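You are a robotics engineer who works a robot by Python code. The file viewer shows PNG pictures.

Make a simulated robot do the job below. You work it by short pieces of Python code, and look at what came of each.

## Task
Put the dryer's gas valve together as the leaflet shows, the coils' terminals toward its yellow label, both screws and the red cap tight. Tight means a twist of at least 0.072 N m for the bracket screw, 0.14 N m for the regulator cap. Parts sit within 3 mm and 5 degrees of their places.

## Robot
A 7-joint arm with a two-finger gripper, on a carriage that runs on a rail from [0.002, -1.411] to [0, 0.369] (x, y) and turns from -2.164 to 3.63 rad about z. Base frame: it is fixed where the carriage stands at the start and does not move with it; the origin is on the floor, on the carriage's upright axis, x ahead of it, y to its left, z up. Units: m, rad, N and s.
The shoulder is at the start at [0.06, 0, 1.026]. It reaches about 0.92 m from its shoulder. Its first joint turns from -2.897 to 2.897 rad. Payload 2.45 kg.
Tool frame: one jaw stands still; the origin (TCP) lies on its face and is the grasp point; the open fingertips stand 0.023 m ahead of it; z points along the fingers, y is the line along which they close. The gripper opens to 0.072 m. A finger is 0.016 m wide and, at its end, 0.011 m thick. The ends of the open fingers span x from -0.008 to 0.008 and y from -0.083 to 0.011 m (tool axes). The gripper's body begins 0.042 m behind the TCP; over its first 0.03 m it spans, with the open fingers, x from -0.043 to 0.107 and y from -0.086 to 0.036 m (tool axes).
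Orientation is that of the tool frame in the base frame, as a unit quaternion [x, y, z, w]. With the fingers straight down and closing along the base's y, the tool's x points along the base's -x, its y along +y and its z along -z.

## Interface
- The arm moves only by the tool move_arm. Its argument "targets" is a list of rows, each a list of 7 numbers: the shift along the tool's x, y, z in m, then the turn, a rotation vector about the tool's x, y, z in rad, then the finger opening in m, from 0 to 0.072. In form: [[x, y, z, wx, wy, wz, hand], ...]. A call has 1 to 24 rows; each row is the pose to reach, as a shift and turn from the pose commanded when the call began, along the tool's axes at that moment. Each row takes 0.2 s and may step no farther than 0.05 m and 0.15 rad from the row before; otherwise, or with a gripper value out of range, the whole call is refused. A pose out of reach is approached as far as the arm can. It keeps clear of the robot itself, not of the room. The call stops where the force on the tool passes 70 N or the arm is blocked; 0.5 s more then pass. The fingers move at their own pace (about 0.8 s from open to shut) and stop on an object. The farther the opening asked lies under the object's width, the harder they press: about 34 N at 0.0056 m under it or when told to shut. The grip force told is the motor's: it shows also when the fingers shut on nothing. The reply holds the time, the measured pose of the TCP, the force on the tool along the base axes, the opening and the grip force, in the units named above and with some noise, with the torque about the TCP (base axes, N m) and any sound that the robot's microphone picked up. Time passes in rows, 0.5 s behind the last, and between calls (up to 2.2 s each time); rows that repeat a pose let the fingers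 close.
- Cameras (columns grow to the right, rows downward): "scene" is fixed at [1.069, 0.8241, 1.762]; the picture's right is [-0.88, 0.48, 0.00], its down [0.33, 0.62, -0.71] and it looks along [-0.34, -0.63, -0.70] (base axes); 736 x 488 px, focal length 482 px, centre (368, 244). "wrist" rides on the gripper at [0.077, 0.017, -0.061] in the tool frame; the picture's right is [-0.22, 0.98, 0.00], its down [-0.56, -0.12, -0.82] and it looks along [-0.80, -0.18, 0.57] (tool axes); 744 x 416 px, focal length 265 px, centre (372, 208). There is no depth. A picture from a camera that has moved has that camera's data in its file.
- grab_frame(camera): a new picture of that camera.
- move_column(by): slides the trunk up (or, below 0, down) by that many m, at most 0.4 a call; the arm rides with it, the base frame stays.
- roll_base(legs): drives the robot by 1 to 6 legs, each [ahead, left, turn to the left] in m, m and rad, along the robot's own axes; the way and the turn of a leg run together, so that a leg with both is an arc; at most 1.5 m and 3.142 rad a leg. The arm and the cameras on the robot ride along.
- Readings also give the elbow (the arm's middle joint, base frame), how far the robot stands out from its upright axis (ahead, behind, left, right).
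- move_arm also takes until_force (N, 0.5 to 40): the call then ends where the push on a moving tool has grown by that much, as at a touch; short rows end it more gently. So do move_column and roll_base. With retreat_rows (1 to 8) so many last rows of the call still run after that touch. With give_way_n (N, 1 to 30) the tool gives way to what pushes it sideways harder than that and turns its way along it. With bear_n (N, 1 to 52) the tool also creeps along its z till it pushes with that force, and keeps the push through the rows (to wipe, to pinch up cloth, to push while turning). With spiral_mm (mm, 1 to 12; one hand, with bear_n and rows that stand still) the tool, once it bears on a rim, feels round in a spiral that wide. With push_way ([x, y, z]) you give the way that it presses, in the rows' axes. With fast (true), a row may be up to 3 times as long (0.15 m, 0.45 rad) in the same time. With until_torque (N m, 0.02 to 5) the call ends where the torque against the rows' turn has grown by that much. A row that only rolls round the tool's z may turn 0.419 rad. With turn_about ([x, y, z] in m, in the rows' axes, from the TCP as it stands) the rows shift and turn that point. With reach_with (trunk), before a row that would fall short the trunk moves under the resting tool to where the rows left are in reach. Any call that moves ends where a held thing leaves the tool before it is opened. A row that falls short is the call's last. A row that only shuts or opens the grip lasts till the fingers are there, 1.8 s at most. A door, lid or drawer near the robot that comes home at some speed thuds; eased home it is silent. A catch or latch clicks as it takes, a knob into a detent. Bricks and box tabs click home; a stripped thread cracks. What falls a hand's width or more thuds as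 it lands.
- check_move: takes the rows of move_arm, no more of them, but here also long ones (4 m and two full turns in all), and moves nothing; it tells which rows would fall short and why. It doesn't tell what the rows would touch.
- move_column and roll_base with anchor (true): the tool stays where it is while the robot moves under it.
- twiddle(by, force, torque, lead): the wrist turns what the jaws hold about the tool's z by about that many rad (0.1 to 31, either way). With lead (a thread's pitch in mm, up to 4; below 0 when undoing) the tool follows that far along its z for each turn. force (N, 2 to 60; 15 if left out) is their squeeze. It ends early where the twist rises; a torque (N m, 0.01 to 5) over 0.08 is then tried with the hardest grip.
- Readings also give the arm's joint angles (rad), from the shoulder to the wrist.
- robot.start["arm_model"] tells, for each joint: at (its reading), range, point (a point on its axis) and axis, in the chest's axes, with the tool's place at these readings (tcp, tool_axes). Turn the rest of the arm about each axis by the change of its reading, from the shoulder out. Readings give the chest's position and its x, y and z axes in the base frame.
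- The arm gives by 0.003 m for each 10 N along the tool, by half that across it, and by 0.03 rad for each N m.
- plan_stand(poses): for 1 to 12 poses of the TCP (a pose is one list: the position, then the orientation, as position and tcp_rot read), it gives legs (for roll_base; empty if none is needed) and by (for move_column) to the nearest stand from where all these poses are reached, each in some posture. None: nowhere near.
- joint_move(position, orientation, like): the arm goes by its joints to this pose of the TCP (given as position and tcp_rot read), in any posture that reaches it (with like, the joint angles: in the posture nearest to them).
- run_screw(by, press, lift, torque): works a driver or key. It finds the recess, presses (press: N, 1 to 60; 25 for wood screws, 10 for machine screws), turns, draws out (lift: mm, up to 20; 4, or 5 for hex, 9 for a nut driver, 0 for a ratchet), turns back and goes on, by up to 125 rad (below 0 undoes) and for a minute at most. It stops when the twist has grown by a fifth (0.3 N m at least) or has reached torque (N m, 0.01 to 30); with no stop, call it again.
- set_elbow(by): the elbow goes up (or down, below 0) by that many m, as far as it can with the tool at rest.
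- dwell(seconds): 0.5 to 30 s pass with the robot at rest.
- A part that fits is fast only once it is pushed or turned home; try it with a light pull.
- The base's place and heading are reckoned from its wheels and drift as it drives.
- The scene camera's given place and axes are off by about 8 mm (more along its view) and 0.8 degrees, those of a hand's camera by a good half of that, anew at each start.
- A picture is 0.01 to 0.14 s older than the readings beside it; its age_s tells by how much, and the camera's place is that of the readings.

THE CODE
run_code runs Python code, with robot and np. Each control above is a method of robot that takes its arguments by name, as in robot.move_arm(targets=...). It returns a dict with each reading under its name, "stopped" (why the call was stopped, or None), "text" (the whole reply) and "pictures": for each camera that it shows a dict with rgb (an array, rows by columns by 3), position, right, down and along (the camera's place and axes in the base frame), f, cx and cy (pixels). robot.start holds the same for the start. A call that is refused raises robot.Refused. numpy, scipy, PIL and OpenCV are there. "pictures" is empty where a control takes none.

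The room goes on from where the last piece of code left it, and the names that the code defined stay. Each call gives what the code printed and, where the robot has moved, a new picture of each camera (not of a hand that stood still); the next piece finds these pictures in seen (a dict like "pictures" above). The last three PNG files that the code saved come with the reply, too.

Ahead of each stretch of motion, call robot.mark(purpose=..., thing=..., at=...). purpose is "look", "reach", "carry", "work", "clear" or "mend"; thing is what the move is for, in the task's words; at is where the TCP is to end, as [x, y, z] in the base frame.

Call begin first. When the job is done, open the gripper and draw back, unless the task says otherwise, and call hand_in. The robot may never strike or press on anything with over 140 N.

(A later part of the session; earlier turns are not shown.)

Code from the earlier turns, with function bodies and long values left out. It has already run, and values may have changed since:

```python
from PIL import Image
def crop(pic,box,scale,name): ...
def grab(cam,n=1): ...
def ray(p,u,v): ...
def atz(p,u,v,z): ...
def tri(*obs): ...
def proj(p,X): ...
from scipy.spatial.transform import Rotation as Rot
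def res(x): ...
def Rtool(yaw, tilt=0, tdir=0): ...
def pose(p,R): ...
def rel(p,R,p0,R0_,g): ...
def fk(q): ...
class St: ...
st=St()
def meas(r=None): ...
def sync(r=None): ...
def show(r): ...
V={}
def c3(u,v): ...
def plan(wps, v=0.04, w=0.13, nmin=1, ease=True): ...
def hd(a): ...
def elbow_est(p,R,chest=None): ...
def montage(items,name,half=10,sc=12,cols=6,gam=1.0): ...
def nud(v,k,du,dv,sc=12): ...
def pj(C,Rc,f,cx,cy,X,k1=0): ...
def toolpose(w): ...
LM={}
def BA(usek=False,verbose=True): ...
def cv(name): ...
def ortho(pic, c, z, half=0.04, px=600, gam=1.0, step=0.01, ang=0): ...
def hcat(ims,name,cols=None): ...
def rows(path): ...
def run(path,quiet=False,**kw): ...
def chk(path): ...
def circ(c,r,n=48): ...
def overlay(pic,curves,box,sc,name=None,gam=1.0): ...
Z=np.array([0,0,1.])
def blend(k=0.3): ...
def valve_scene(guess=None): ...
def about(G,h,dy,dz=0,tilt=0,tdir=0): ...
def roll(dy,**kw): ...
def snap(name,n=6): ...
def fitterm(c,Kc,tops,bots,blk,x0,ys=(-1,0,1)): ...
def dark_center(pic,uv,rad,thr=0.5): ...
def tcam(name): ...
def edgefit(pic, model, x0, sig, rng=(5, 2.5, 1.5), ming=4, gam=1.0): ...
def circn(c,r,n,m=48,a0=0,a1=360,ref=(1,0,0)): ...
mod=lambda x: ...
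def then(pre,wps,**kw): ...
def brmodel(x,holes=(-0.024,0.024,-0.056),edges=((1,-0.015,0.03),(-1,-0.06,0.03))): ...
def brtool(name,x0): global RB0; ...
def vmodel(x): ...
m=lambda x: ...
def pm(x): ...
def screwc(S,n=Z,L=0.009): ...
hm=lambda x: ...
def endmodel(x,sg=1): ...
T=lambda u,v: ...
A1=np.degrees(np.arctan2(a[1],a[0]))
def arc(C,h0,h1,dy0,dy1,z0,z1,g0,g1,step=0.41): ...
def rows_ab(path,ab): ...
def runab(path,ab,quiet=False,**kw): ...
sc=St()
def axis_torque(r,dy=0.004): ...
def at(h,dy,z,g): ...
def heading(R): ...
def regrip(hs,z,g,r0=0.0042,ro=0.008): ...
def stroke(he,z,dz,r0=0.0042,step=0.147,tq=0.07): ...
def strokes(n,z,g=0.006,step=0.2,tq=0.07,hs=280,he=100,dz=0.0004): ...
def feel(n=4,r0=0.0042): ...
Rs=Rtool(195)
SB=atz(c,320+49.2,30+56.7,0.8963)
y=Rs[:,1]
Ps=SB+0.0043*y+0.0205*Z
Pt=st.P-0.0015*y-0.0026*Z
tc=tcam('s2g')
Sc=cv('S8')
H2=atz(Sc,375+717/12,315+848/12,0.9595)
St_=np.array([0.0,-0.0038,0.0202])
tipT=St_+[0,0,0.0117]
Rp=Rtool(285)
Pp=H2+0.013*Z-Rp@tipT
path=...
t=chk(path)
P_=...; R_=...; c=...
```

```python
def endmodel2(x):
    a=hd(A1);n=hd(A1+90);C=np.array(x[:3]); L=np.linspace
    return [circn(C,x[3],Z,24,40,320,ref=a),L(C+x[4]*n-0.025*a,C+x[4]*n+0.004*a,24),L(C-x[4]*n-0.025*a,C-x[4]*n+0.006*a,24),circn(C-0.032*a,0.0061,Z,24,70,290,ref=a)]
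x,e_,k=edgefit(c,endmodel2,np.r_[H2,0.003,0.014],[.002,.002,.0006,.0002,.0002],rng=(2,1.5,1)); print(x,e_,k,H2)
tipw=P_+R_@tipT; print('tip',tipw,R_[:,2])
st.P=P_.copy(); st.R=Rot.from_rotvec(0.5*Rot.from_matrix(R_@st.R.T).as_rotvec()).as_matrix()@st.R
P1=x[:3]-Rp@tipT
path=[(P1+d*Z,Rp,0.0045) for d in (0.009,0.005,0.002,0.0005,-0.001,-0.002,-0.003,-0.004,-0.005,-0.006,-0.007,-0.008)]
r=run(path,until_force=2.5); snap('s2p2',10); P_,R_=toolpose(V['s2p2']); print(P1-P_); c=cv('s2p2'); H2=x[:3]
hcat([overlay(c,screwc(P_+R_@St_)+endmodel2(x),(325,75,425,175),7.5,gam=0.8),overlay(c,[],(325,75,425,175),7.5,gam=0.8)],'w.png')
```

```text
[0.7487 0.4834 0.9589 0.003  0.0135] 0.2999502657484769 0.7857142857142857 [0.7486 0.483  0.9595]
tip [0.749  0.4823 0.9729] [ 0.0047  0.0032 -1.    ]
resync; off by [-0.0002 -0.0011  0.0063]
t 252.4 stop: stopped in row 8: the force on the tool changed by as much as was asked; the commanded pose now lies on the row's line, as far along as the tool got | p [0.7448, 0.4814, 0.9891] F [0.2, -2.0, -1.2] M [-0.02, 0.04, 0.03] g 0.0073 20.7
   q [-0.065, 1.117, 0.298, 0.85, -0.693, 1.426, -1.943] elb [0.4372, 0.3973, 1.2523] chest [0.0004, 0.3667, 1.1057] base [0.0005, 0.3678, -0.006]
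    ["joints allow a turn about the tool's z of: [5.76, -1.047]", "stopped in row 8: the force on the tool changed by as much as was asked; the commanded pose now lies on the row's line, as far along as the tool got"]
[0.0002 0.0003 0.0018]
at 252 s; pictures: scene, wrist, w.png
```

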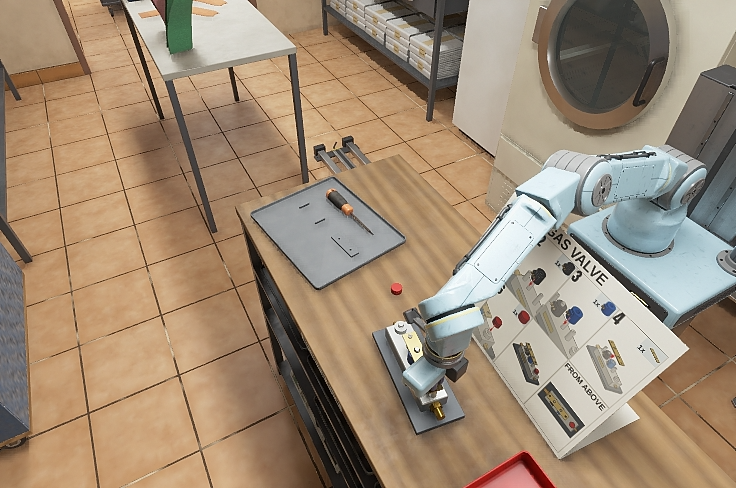

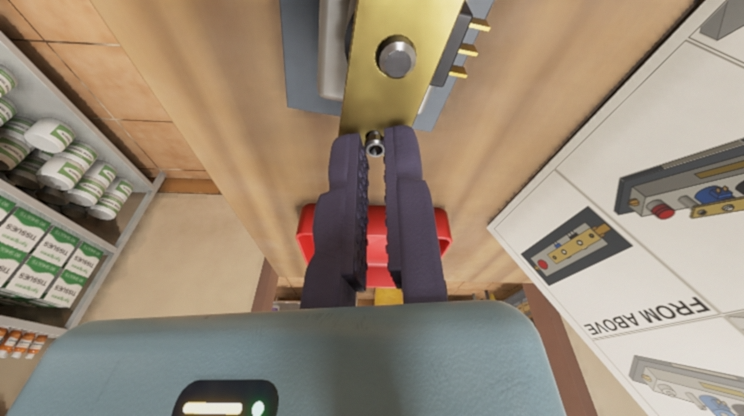

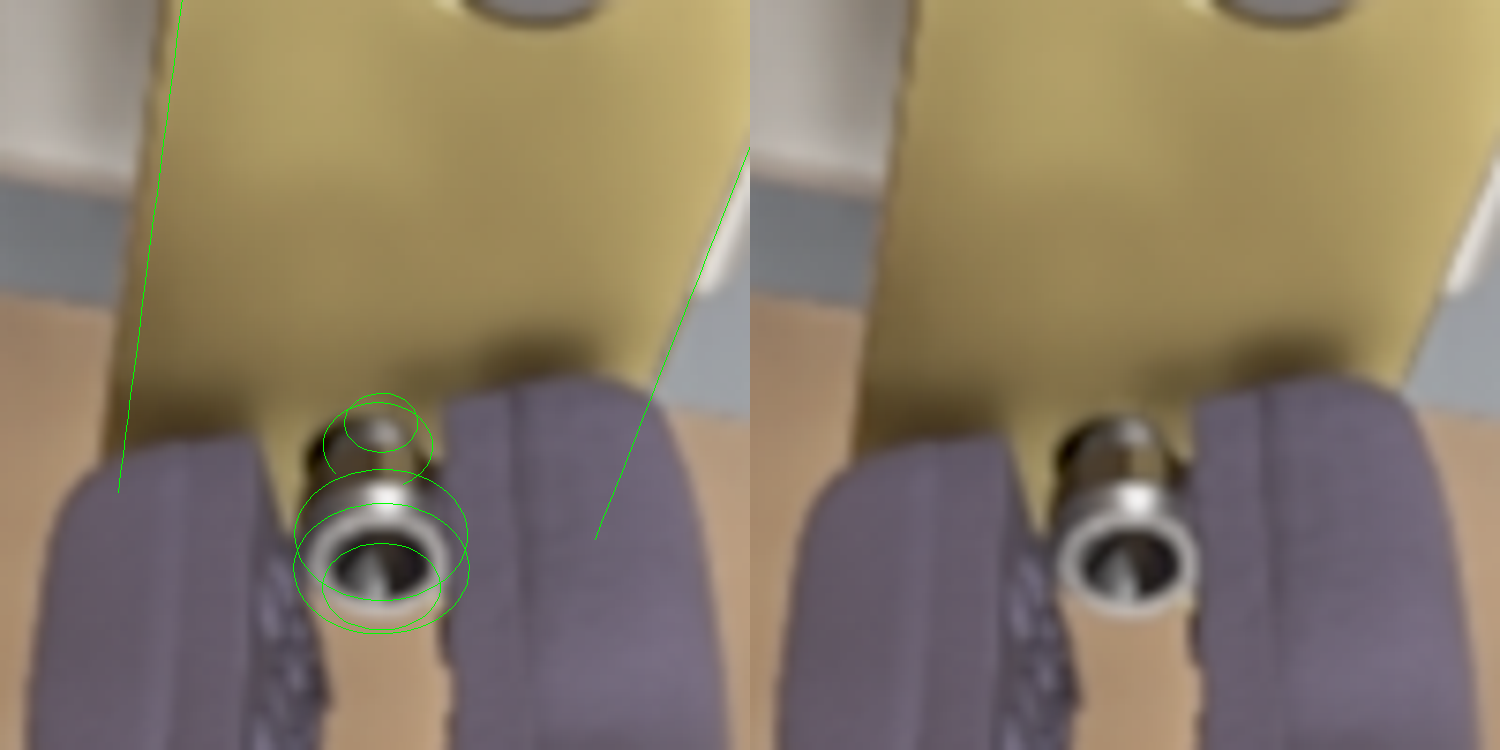

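```python
st.P=np.array([P1[0],P1[1],0.9892]); st.R=Rp; st.g=0.0045
sc.C=st.P-0.004*Rp[:,1]+np.array([0.0002,-0.0009,0]); sc.h=285
robot.mark(purpose='work',thing='bracket screw',at=[float(v) for v in st.P-0.005*Z])
path=[at(284,0.004,0.9883,0.0045)]+arc(sc.C,284,100,0.004,0.004,0.9882,0.9874,0.0045,0.0045,0.147); print(len(path),chk(path))
r=run(path); sc.h=100; print(meas()[0]-st.P)
overlay(grab('wrist',8),[],(325,75,425,175),8,'w.png',gam=0.7)
```

```text
23 every row is in reach
t 257.3 stop: None | p [0.7518, 0.4839, 0.9878] F [-2.3, 0.4, 3.4] M [0.03, 0.09, -0.01] g 0.0073 20.4
   q [-0.278, 1.155, -0.319, 0.768, -0.12, 1.489, 1.012] elb [0.4349, 0.4593, 1.2402] chest [-0.0001, 0.3667, 1.1057] base [0.0005, 0.3678, -0.006]
    ["joints allow a turn about the tool's z of: [2.269, -4.363]"]
[-0.0012  0.0006  0.0004]
at 257 s; pictures: scene, wrist, w.png
```

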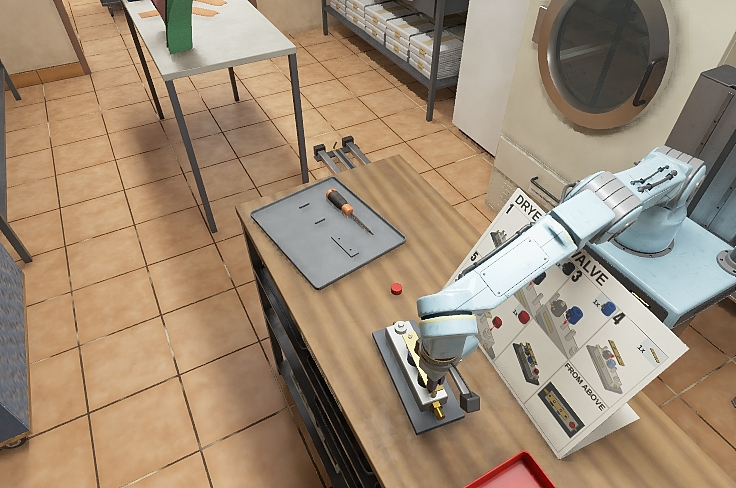

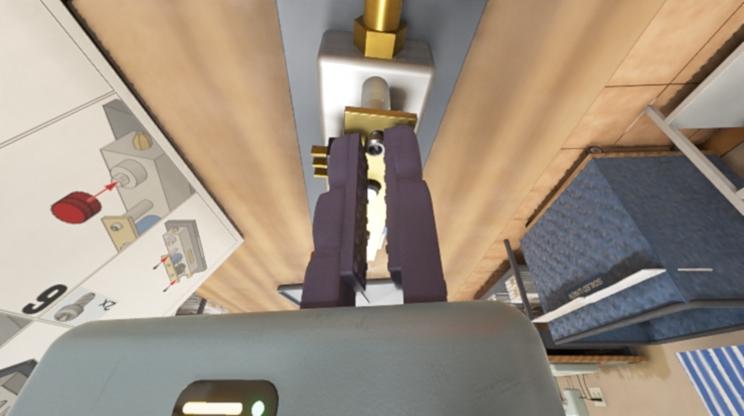

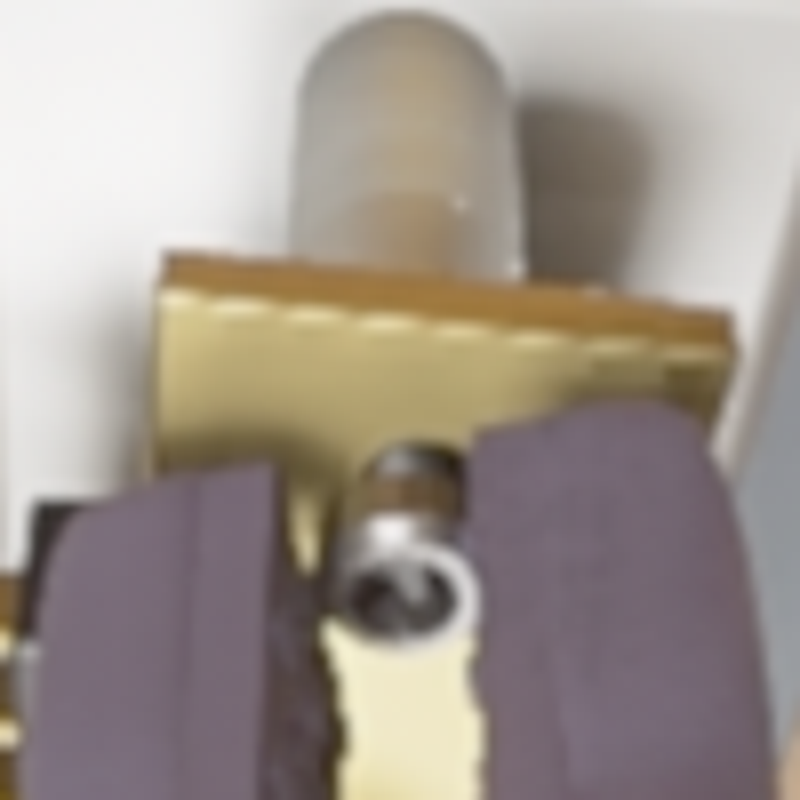

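```python
sc.C=sc.C+np.array([-0.0005,0.0002,0])
def strokes(zs,g=0.0055,step=0.26,hs=285,he=90,dz=0.0004):
    ims=[]
    for zz in zs:
        r=regrip(hs,zz,g,r0=0.0041); ims.append(overlay(grab('wrist',6),[],(345,100,405,170),6,gam=0.8))
        if r['stopped'] or not(0.0065<r['grip_width']<0.0098) or np.linalg.norm(r['force'])>7: break
        r=stroke(he,zz,dz if zz>0.9846 else 0.0001,r0=0.0041,step=step,tq=None); ims.append(overlay(grab('wrist',6),[],(345,100,405,170),6,gam=0.8))
        if r['stopped'] or not(0.0065<r['grip_width']<0.0098) or np.linalg.norm(r['force'])>7 or r['elbow'][2]<1.222: break
    hcat(ims[0::2]+ims[1::2],'w.png',(len(ims)+1)//2); return r
r=strokes([0.9862,0.9858])
```

```text
grip t 260.5 None F [0.7, -0.3, 0.1] w 0.0084 22.0 d [-0.0004 -0.      0.0019] elb 1.2503
turn t 263.8 None h 90 F [0.1, 2.1, 1.8] M [0.08, 0.01, -0.04] T -0.031 w 0.0081 23.7 d [-0.0007  0.0009  0.0008] elb 1.2353 []
grip t 267.0 None F [0.2, 0.6, 0.2] w 0.0081 23.6 d [-0.0002 -0.0007  0.0007] elb 1.2544
turn t 270.4 None h 90 F [-3.0, 1.2, 0.4] M [0.0, 0.01, 0.03] T 0.035 w 0.0081 24.6 d [ 0.0005 -0.0002  0.0004] elb 1.2362 []
at 270 s; pictures: scene, wrist, w.png
```

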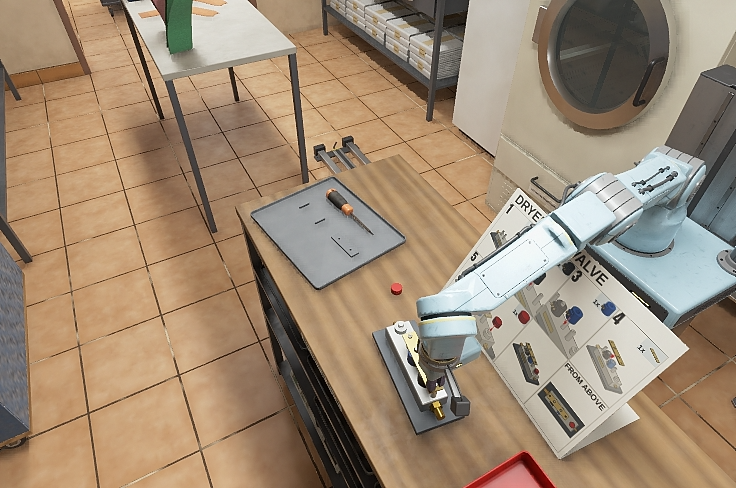

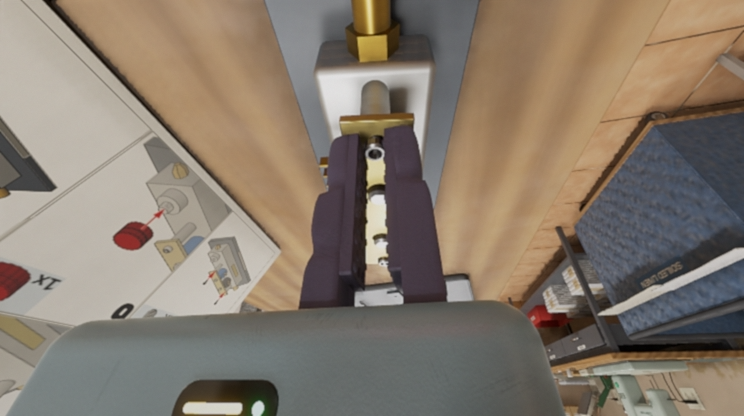

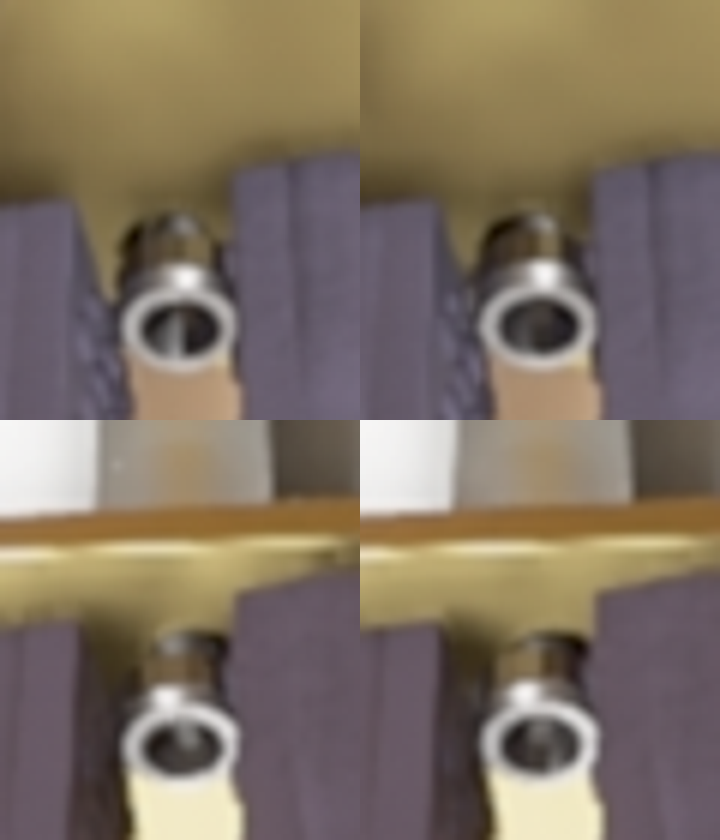

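```python
sc.C=sc.C+np.array([-0.0002,0.0002,0])
r=strokes([0.9854,0.9850,0.9847,0.9843,0.9841,0.9841,0.9841])
```

```text
grip t 273.7 None F [3.0, -0.7, 0.9] w 0.0081 25.3 d [ 0.0004 -0.0008  0.0006] elb 1.2499
turn t 276.8 None h 90 F [0.5, 1.5, 2.7] M [0.01, -0.01, -0.01] T -0.004 w 0.0077 24.6 d [ 0.0007 -0.0003  0.0009] elb 1.2352 []
grip t 280.2 None F [2.4, 0.9, -0.4] w 0.0079 23.5 d [ 0.0007 -0.0013  0.0002] elb 1.2505
turn t 283.4 None h 90 F [-1.8, 2.3, -0.5] M [0.03, 0.04, 0.0] T 0.009 w 0.0079 22.9 d [-0.0004  0.0003  0.0012] elb 1.2356 []
grip t 286.7 None F [0.9, -0.6, 0.6] w 0.0079 23.9 d [ 0.0004 -0.0009  0.0011] elb 1.2479
turn t 290.0 None h 90 F [-1.9, 1.5, 0.1] M [0.0, 0.0, 0.01] T 0.016 w 0.0079 23.4 d [ 0.0006 -0.      0.0006] elb 1.236 []
grip t 293.2 None F [0.4, 0.5, -0.1] w 0.0079 22.2 d [ 0.0002  0.0014 -0.0004] elb 1.2482
turn t 296.5 None h 90 F [0.4, 0.5, 1.7] M [0.05, -0.06, -0.03] T -0.028 w 0.0075 24.4 d [-0.0012  0.0001  0.0001] elb 1.236 []
grip t 299.7 None F [0.5, -1.2, 0.0] w 0.0079 22.6 d [ 0.0003 -0.0018 -0.0004] elb 1.25
turn t 302.9 None h 90 F [-0.1, 2.5, 0.1] M [0.03, 0.0, 0.0] T 0.01 w 0.0079 24.8 d [-0.0006  0.0006  0.0003] elb 1.2349 []
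grip t 306.0 None F [0.7, 0.3, 0.1] w 0.0079 18.3 d [-0.0005 -0.0007 -0.0003] elb 1.2497
turn t 309.2 None h 90 F [1.5, 2.1, -0.3] M [0.0, -0.05, 0.02] T 0.029 w 0.0077 23.1 d [ 0.0007 -0.0001  0.    ] elb 1.2374 []
grip t 312.5 None F [0.6, 0.5, 0.2] w 0.008 20.1 d [-0.0002 -0.      0.0001] elb 1.2522
turn t 315.7 None h 90 F [0.5, 0.0, 1.2] M [0.02, -0.01, 0.05] T 0.05 w 0.008 23.7 d [ 0.0017 -0.0002  0.    ] elb 1.2363 []
at 316 s; pictures: scene, wrist
```

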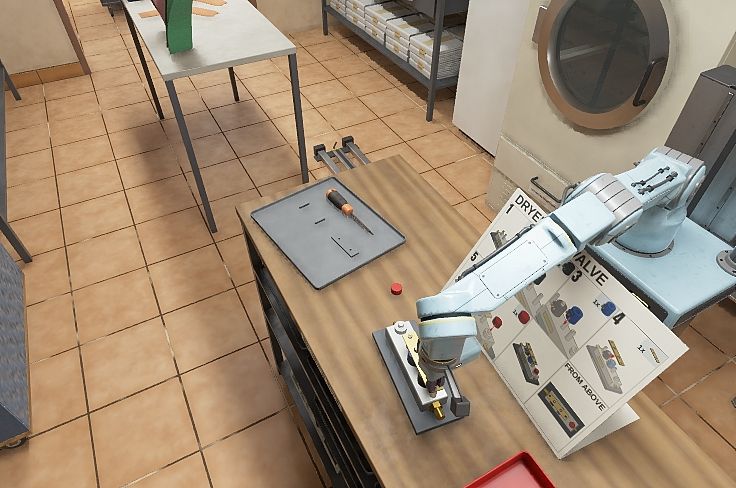

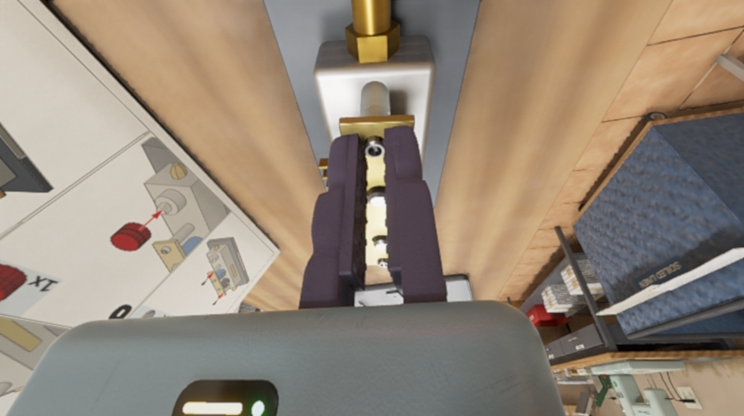

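```python
im=Image.open('w.png'); print(im.size); im.crop((1080,0,2520,840)).save('w1.png')
```

```text
(2520, 840)
at 316 s; pictures: w1.png
```

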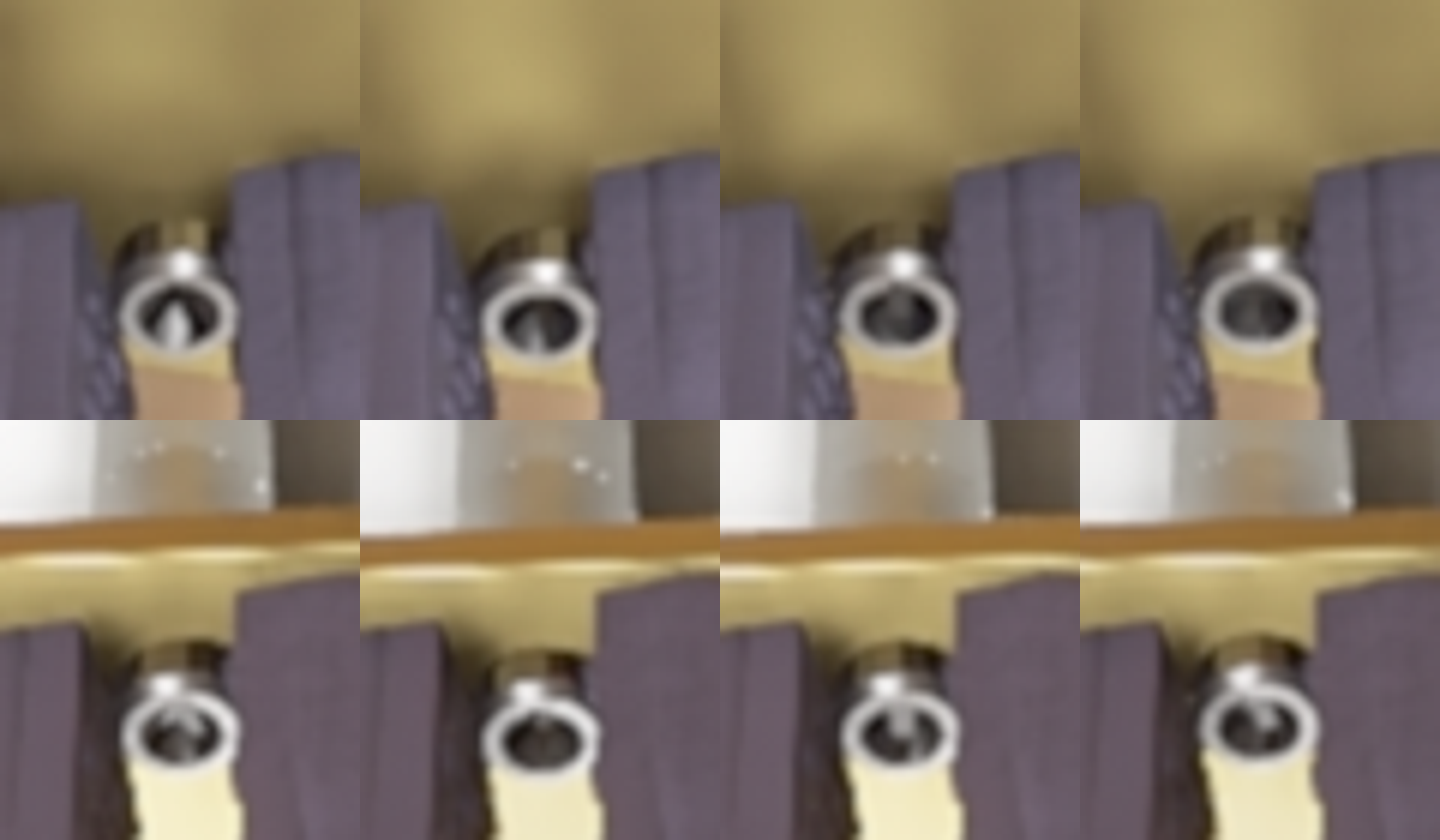

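```python
r=strokes([0.9840,0.9839],g=0.0045,step=0.22)
```

```text
grip t 319.0 None F [2.9, -0.5, 1.0] w 0.0082 24.5 d [0.0002 0.0004 0.0007] elb 1.2506
turn t 322.6 None h 90 F [1.7, 0.3, 0.4] M [0.02, -0.05, 0.02] T 0.021 w 0.008 25.2 d [-0.0006  0.0002  0.0025] elb 1.2361 []
grip t 325.8 None F [3.1, 0.3, 0.7] w 0.0085 24.5 d [ 0.001  -0.0016 -0.0002] elb 1.2493
turn t 329.4 None h 90 F [1.7, 1.3, 0.0] M [0.03, -0.02, 0.1] T 0.105 w 0.0078 19.6 d [ 0.0001 -0.0001 -0.0002] elb 1.2387 []
at 329 s; pictures: scene, wrist, w.png
```

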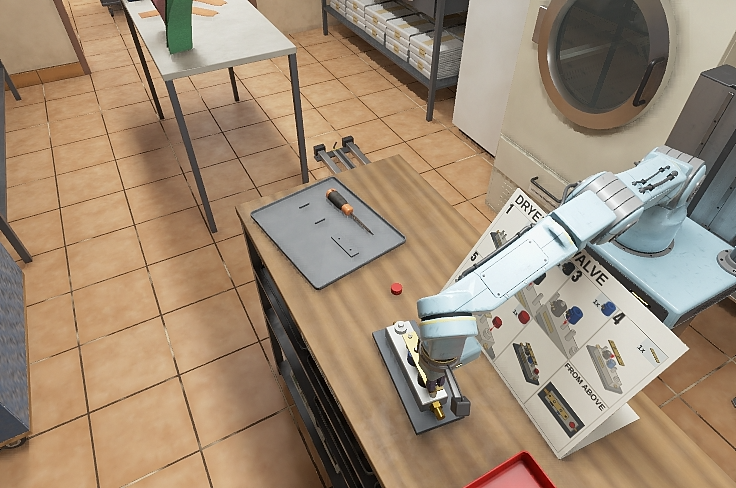

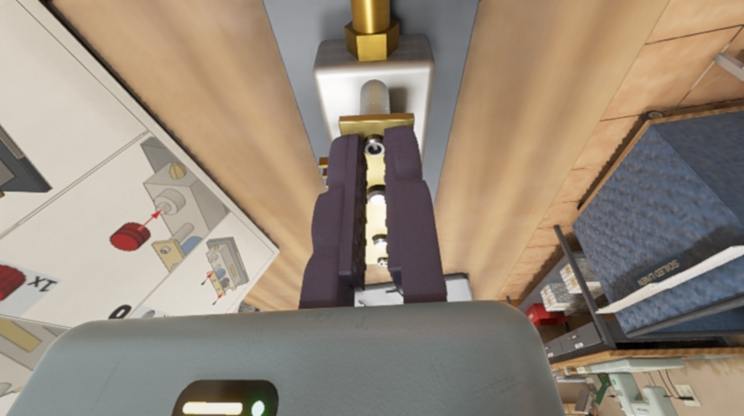

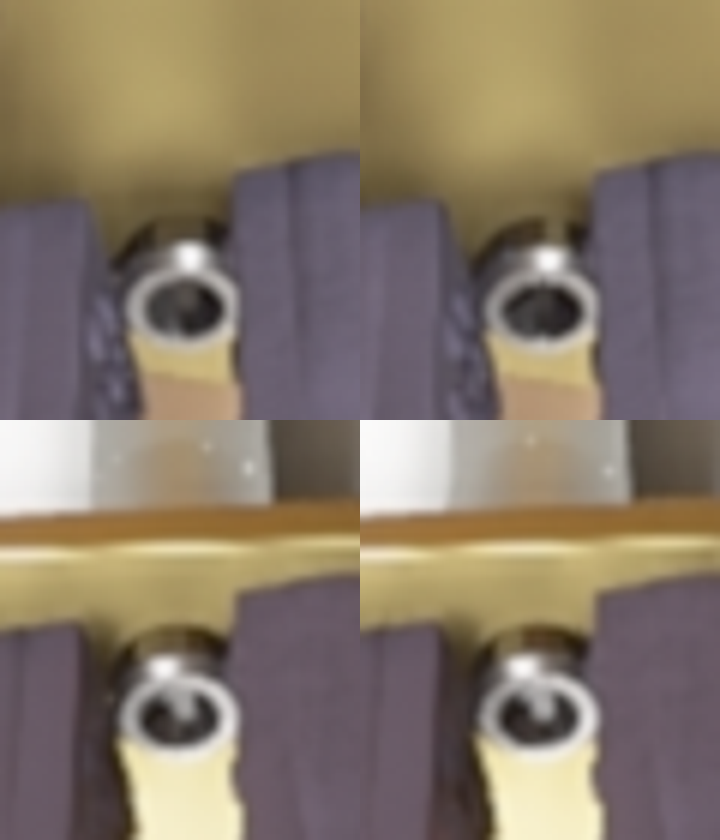

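```python
feel(3); snap('s2end',8)
C2=sc.C.copy(); print(C2)
tipD=LM['tip'].copy()
Dm=tipD+0.1*hd(278.8)
hcat([ortho(cv(v),Dm,0.898,0.11,750,0.7,ang=8.8) for v in ('kh','uh','start','u0')],'o.png',2)
hcat([overlay(cv('kh'),[],(455,215,505,265),12,gam=0.6),overlay(cv('uh'),[],(160,185,210,235),12,gam=0.6)],'w.png')
```

```text
T [-0.005 -0.027 -0.005] -0.01232669411482045 ['chest position: [-0.001, 0.3658, 1.1065]', 'chest axes: [[1.0, -0.0051, -0.0001], [0.0051, 1.0, -0.0001], [0.0001, 0.0001, 1.0]]']
[0.7484 0.483  0.9892]
at 331 s; pictures: scene, wrist, o.png, w.png
```

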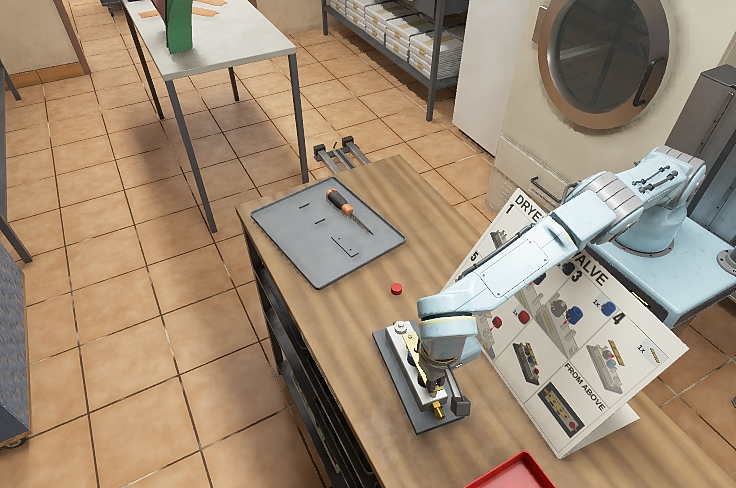

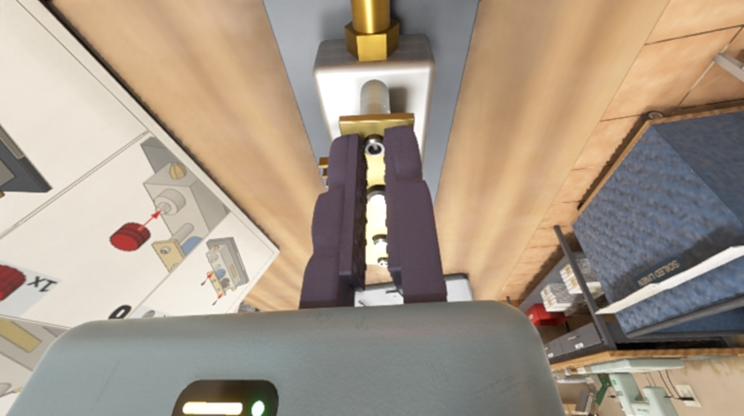

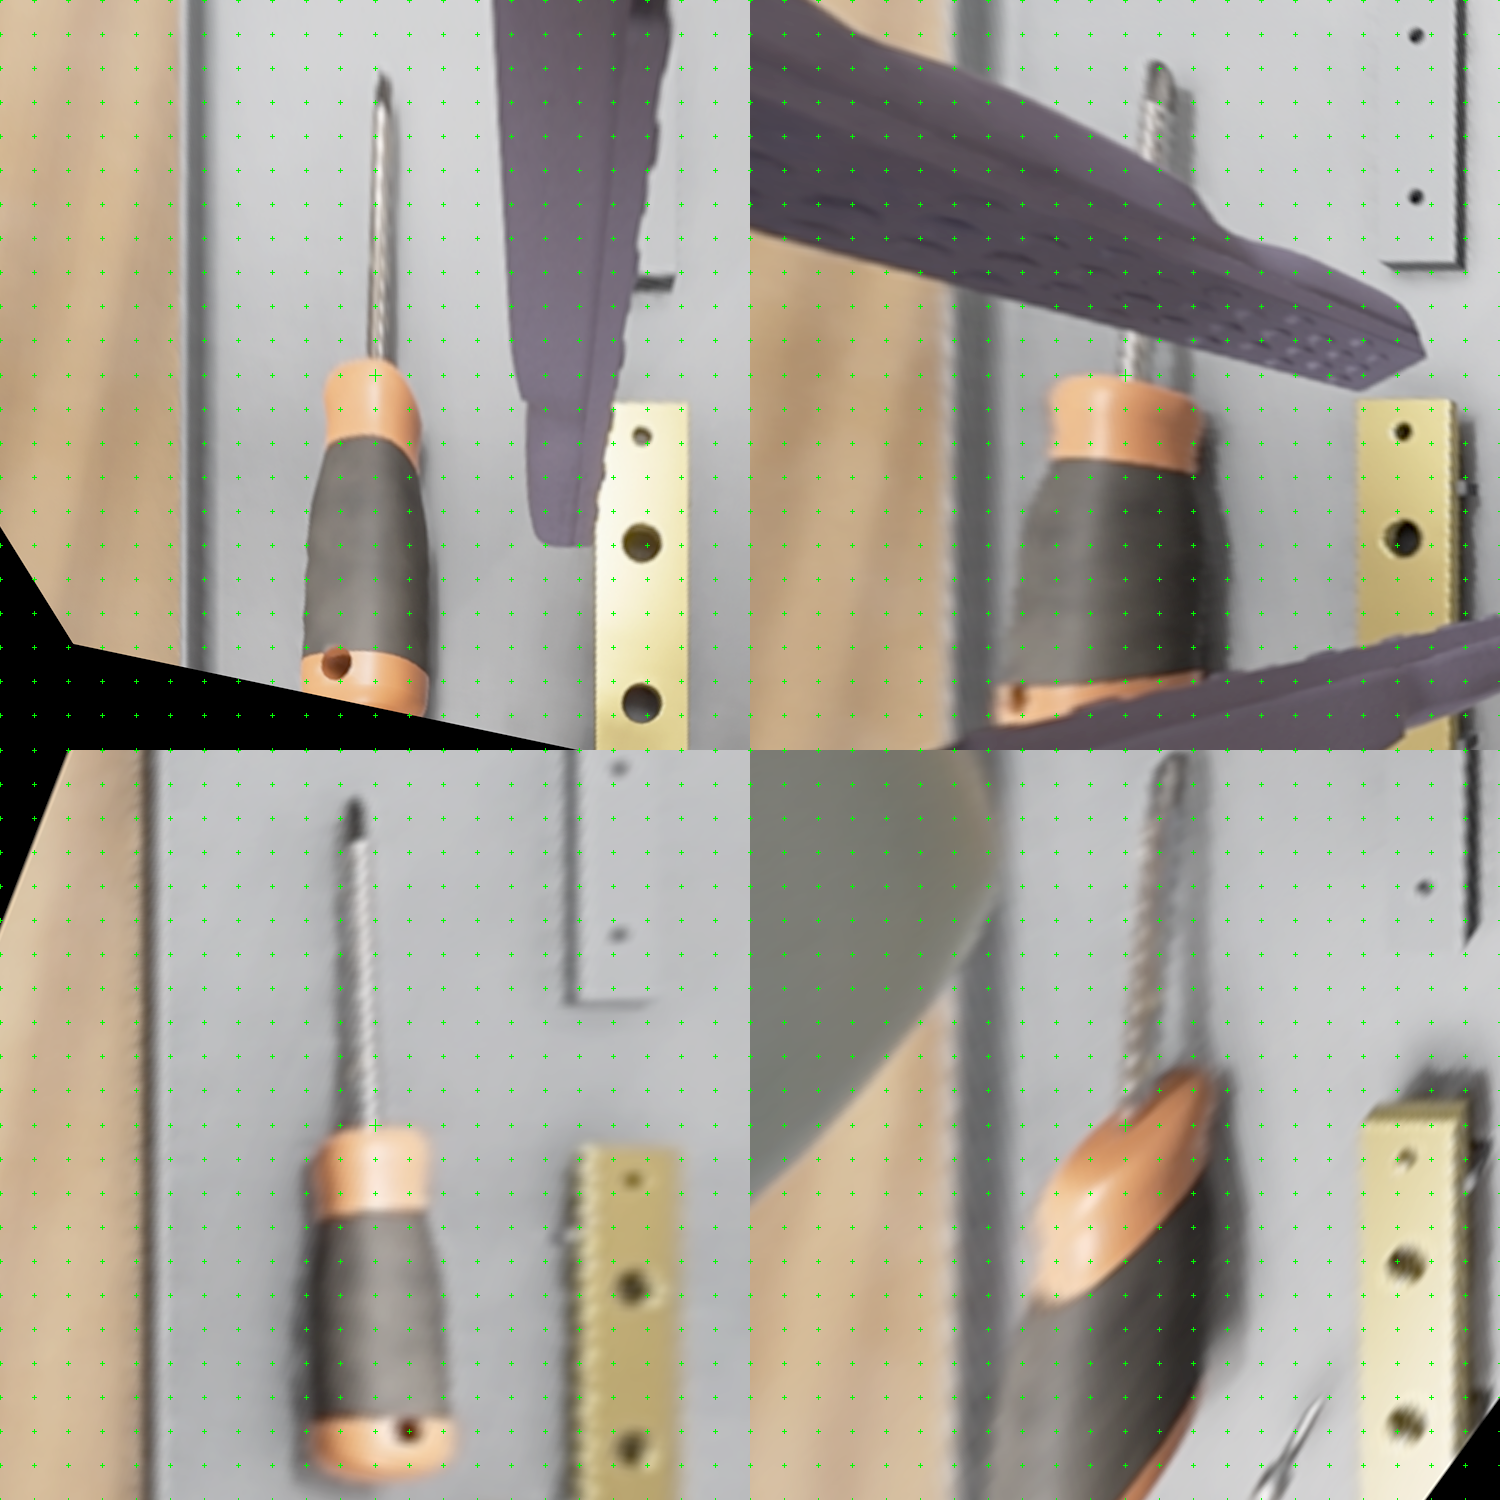

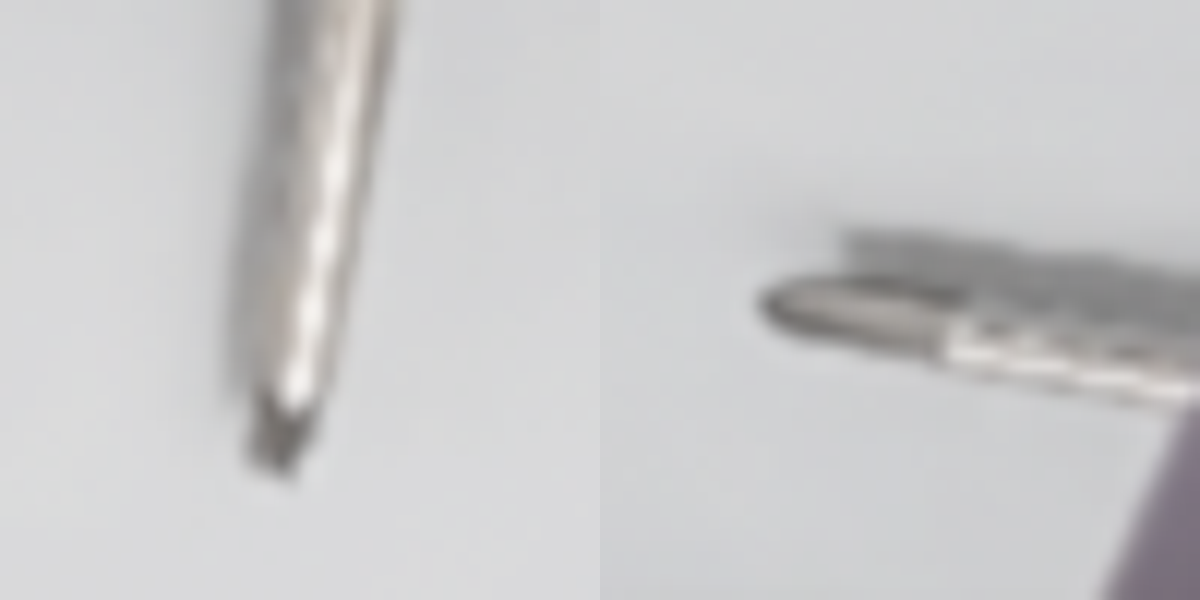

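```python
pre=[(st.P,st.R,0.013),at(90,0.0075,0.987,0.017),at(91,0.008,1.003,0.02)]
path=then(pre,[(np.array([0.725,0.45,1.025]),Rtool(95,4,95),0.03)],nmin=2)
robot.mark(purpose='clear',thing='bracket screw',at=[0.725,0.45,1.025])
r=run(path); blend(0.4); snap('v9',10); S9=grab('scene',8)
HD=98.8; dD=hd(HD)*np.cos(0.07)-Z*np.sin(0.07); Gd=tipD-0.172*dD; Rd=Rtool(HD,52,HD); Gt=np.array([0,-0.0163,0.009]); Pd=Gd-Rd@Gt; print(Gd,Pd)
robot.mark(purpose='reach',thing='screwdriver',at=[float(v) for v in Pd])
if r['elbow'][2]>1.23:
    roll(-0.47); V['S9']=grab('scene',10); snap('d0')
    path=plan([(Pd+0.007*Rd[:,1]+0.045*Z,Rd,0.048)],v=0.035,w=0.12); t=chk(path); print(len(path),t)
    if 'every' in t: r=run(path); blend(0.5); snap('dh',10); crop(V['dh'],(200,0,520,260),5,'w.png')
crop(V['v9'],(180,60,480,280),5,'w0.png')
```

```text
t 332.6 stop: None | p [0.7232, 0.4488, 1.0253] F [0.2, 0.0, 0.5] M [-0.01, 0.02, -0.01] g 0.0296 0.0
   q [-0.232, 0.99, -0.281, 1.014, -0.061, 1.391, 1.028] elb [0.4107, 0.4372, 1.2991] chest [-0.0009, 0.3659, 1.1064] base [0.0005, 0.3622, -0.006]
    ["joints allow a turn about the tool's z of: [3.142, -4.538]"]
[ 0.6459 -0.1492  0.9019] [ 0.6631 -0.1537  0.9075]
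rolled [ 0.0031 -0.4635 -0.002 ] tcp moved [ 0.0015 -0.4666 -0.0004]
t 335.8 stop: None | p [0.7258, -0.0171, 1.0247] F [-0.3, 1.2, -0.5] M [-0.03, 0.03, -0.03] g 0.0296 0.1
   q [-0.232, 0.991, -0.283, 1.012, -0.061, 1.393, 1.028] elb [0.416, -0.0314, 1.298] chest [0.0019, -0.1011, 1.107] base [0.0036, -0.1013, -0.008]
8 every row is in reach
t 338.4 stop: None | p [0.671, -0.1532, 0.9527] F [0.1, -0.4, 0.2] M [0.03, 0.03, -0.03] g 0.0467 0.0
   q [0.358, 1.15, 0.141, 1.108, 0.178, 1.67, 0.328] elb [0.422, -0.2346, 1.2389] chest [0.0017, -0.1014, 1.107] base [0.0037, -0.1018, -0.008]
    ["joints allow a turn about the tool's z of: [3.665, -4.014]"]
at 338 s; pictures: scene, wrist, w.png, w0.png
```

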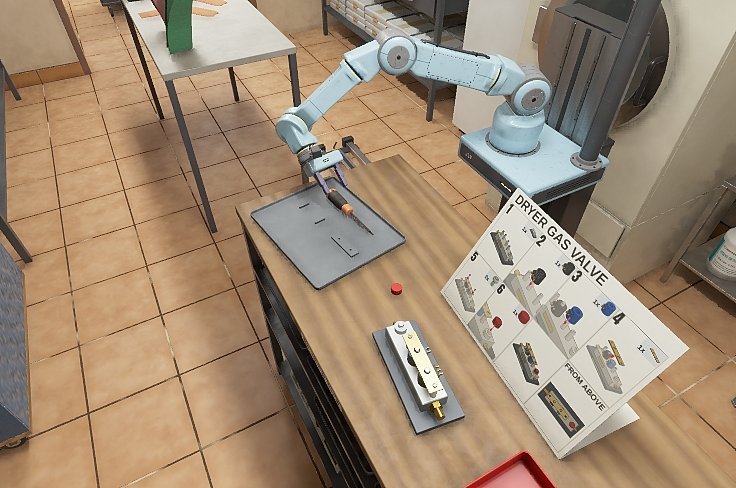

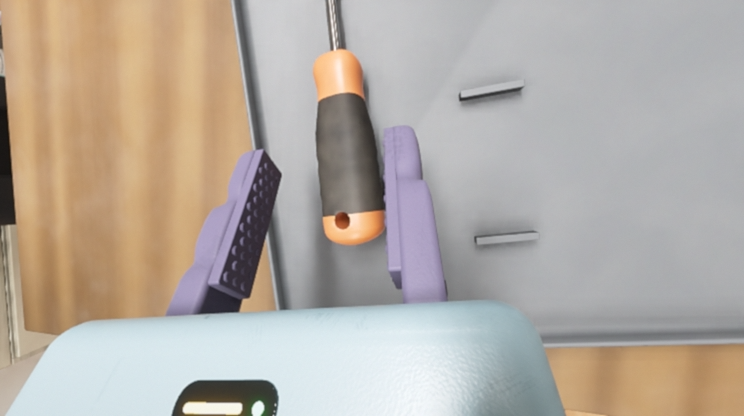

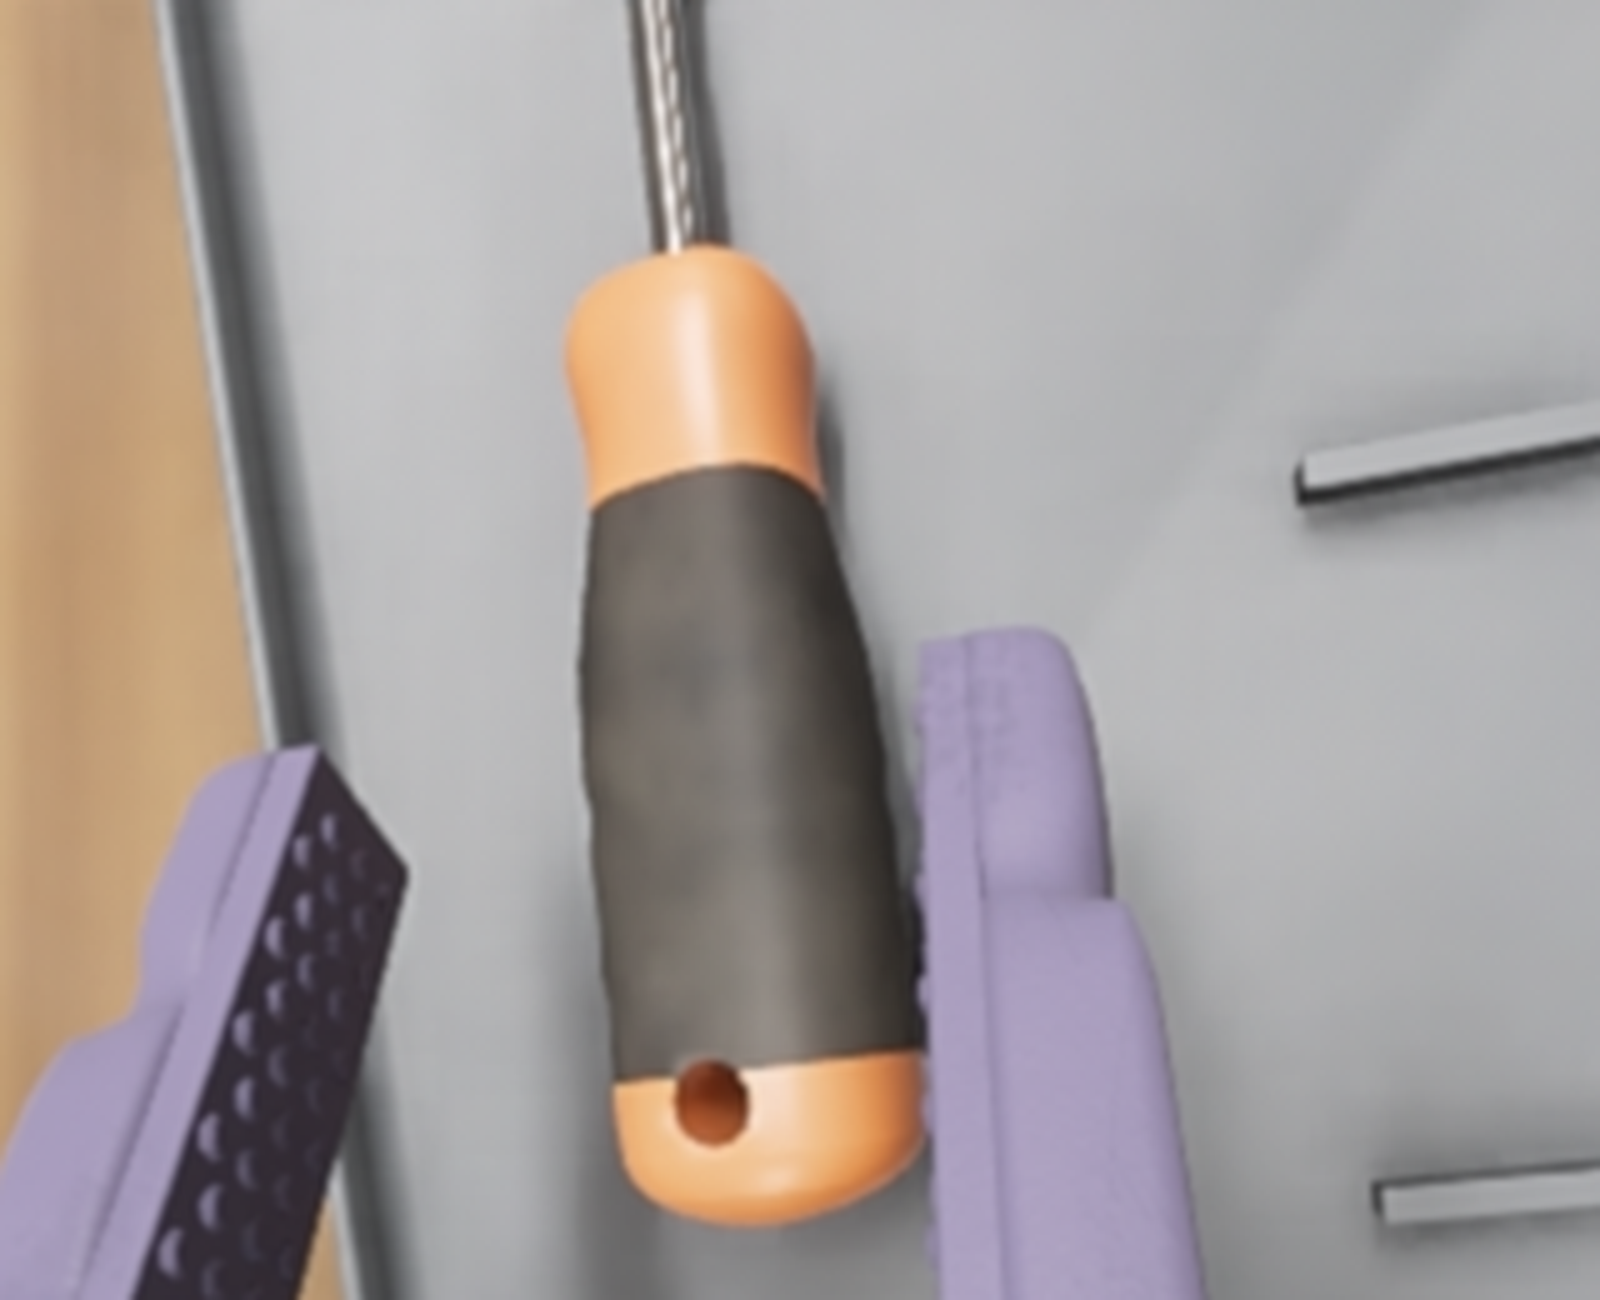

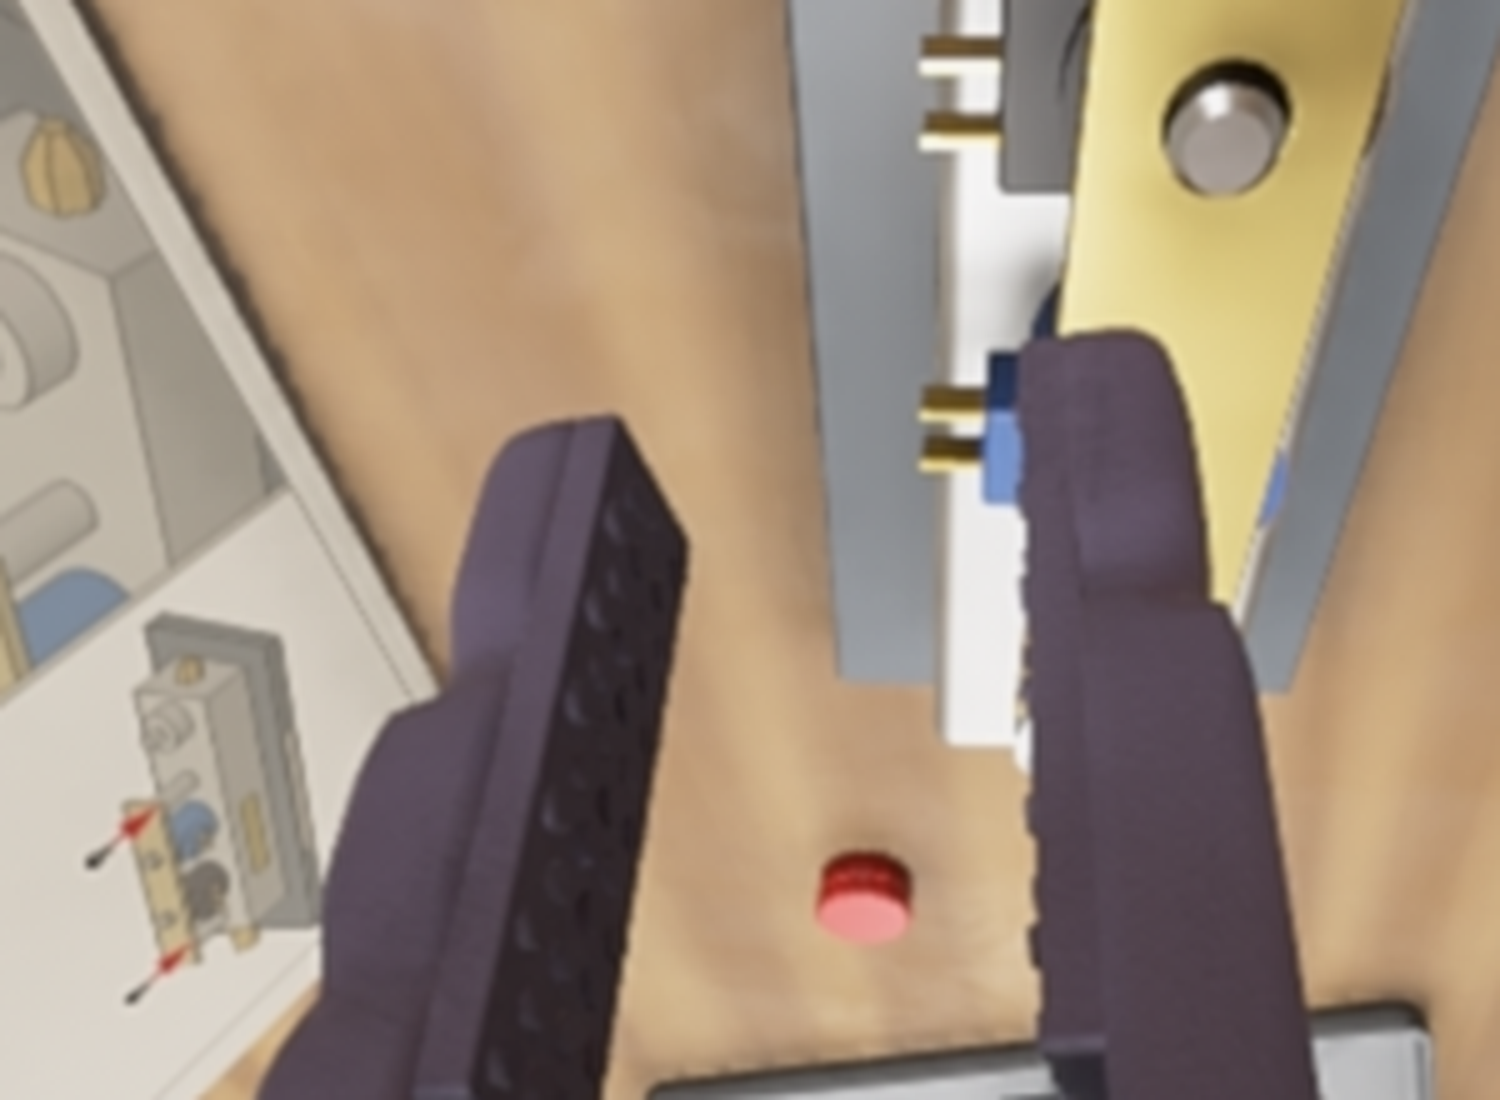

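```python
crop(V['d0'],(0,0,744,300),2,'w0.png')
def sil(pic,Tp,d,s0,s1,r,m=16):
    X=Tp-np.linspace(s0,s1,m)[:,None]*d; v=pic['position']-X[0]; v-=d*(v@d); L=np.linalg.norm(v); v/=L; w=np.cross(d,v); c_=r/L; s_=np.sqrt(1-c_*c_)
    return [X+r*(c_*v+k*s_*w) for k in (1,-1)]
def dvec(h,sl): return hd(h)*np.cos(sl)-Z*np.sin(sl)
ims=[]
for v in ('dh','kh','kg0','ug','uh','d0'):
    c=cv(v); d=dvec(98.8,0.07); cs=sil(c,tipD,d,0.012,0.095,0.003)+sil(c,tipD,d,0.155,0.185,0.0165)+[circn(tipD-0.185*d,0.0165,d),circn(tipD-0.124*d,0.0125,d)]
    u=proj(c,np.concatenate(cs)); box=(int(max(u[:,0].min()-15,0)),int(max(u[:,1].min()-15,0)),int(min(u[:,0].max()+15,744)),int(min(u[:,1].max()+15,416)))
    ims.append(overlay(c,cs,box,520/max(box[2]-box[0],box[3]-box[1]),gam=0.8))
hcat(ims,'w.png',3)
```

```text
at 338 s; pictures: w0.png, w.png
```

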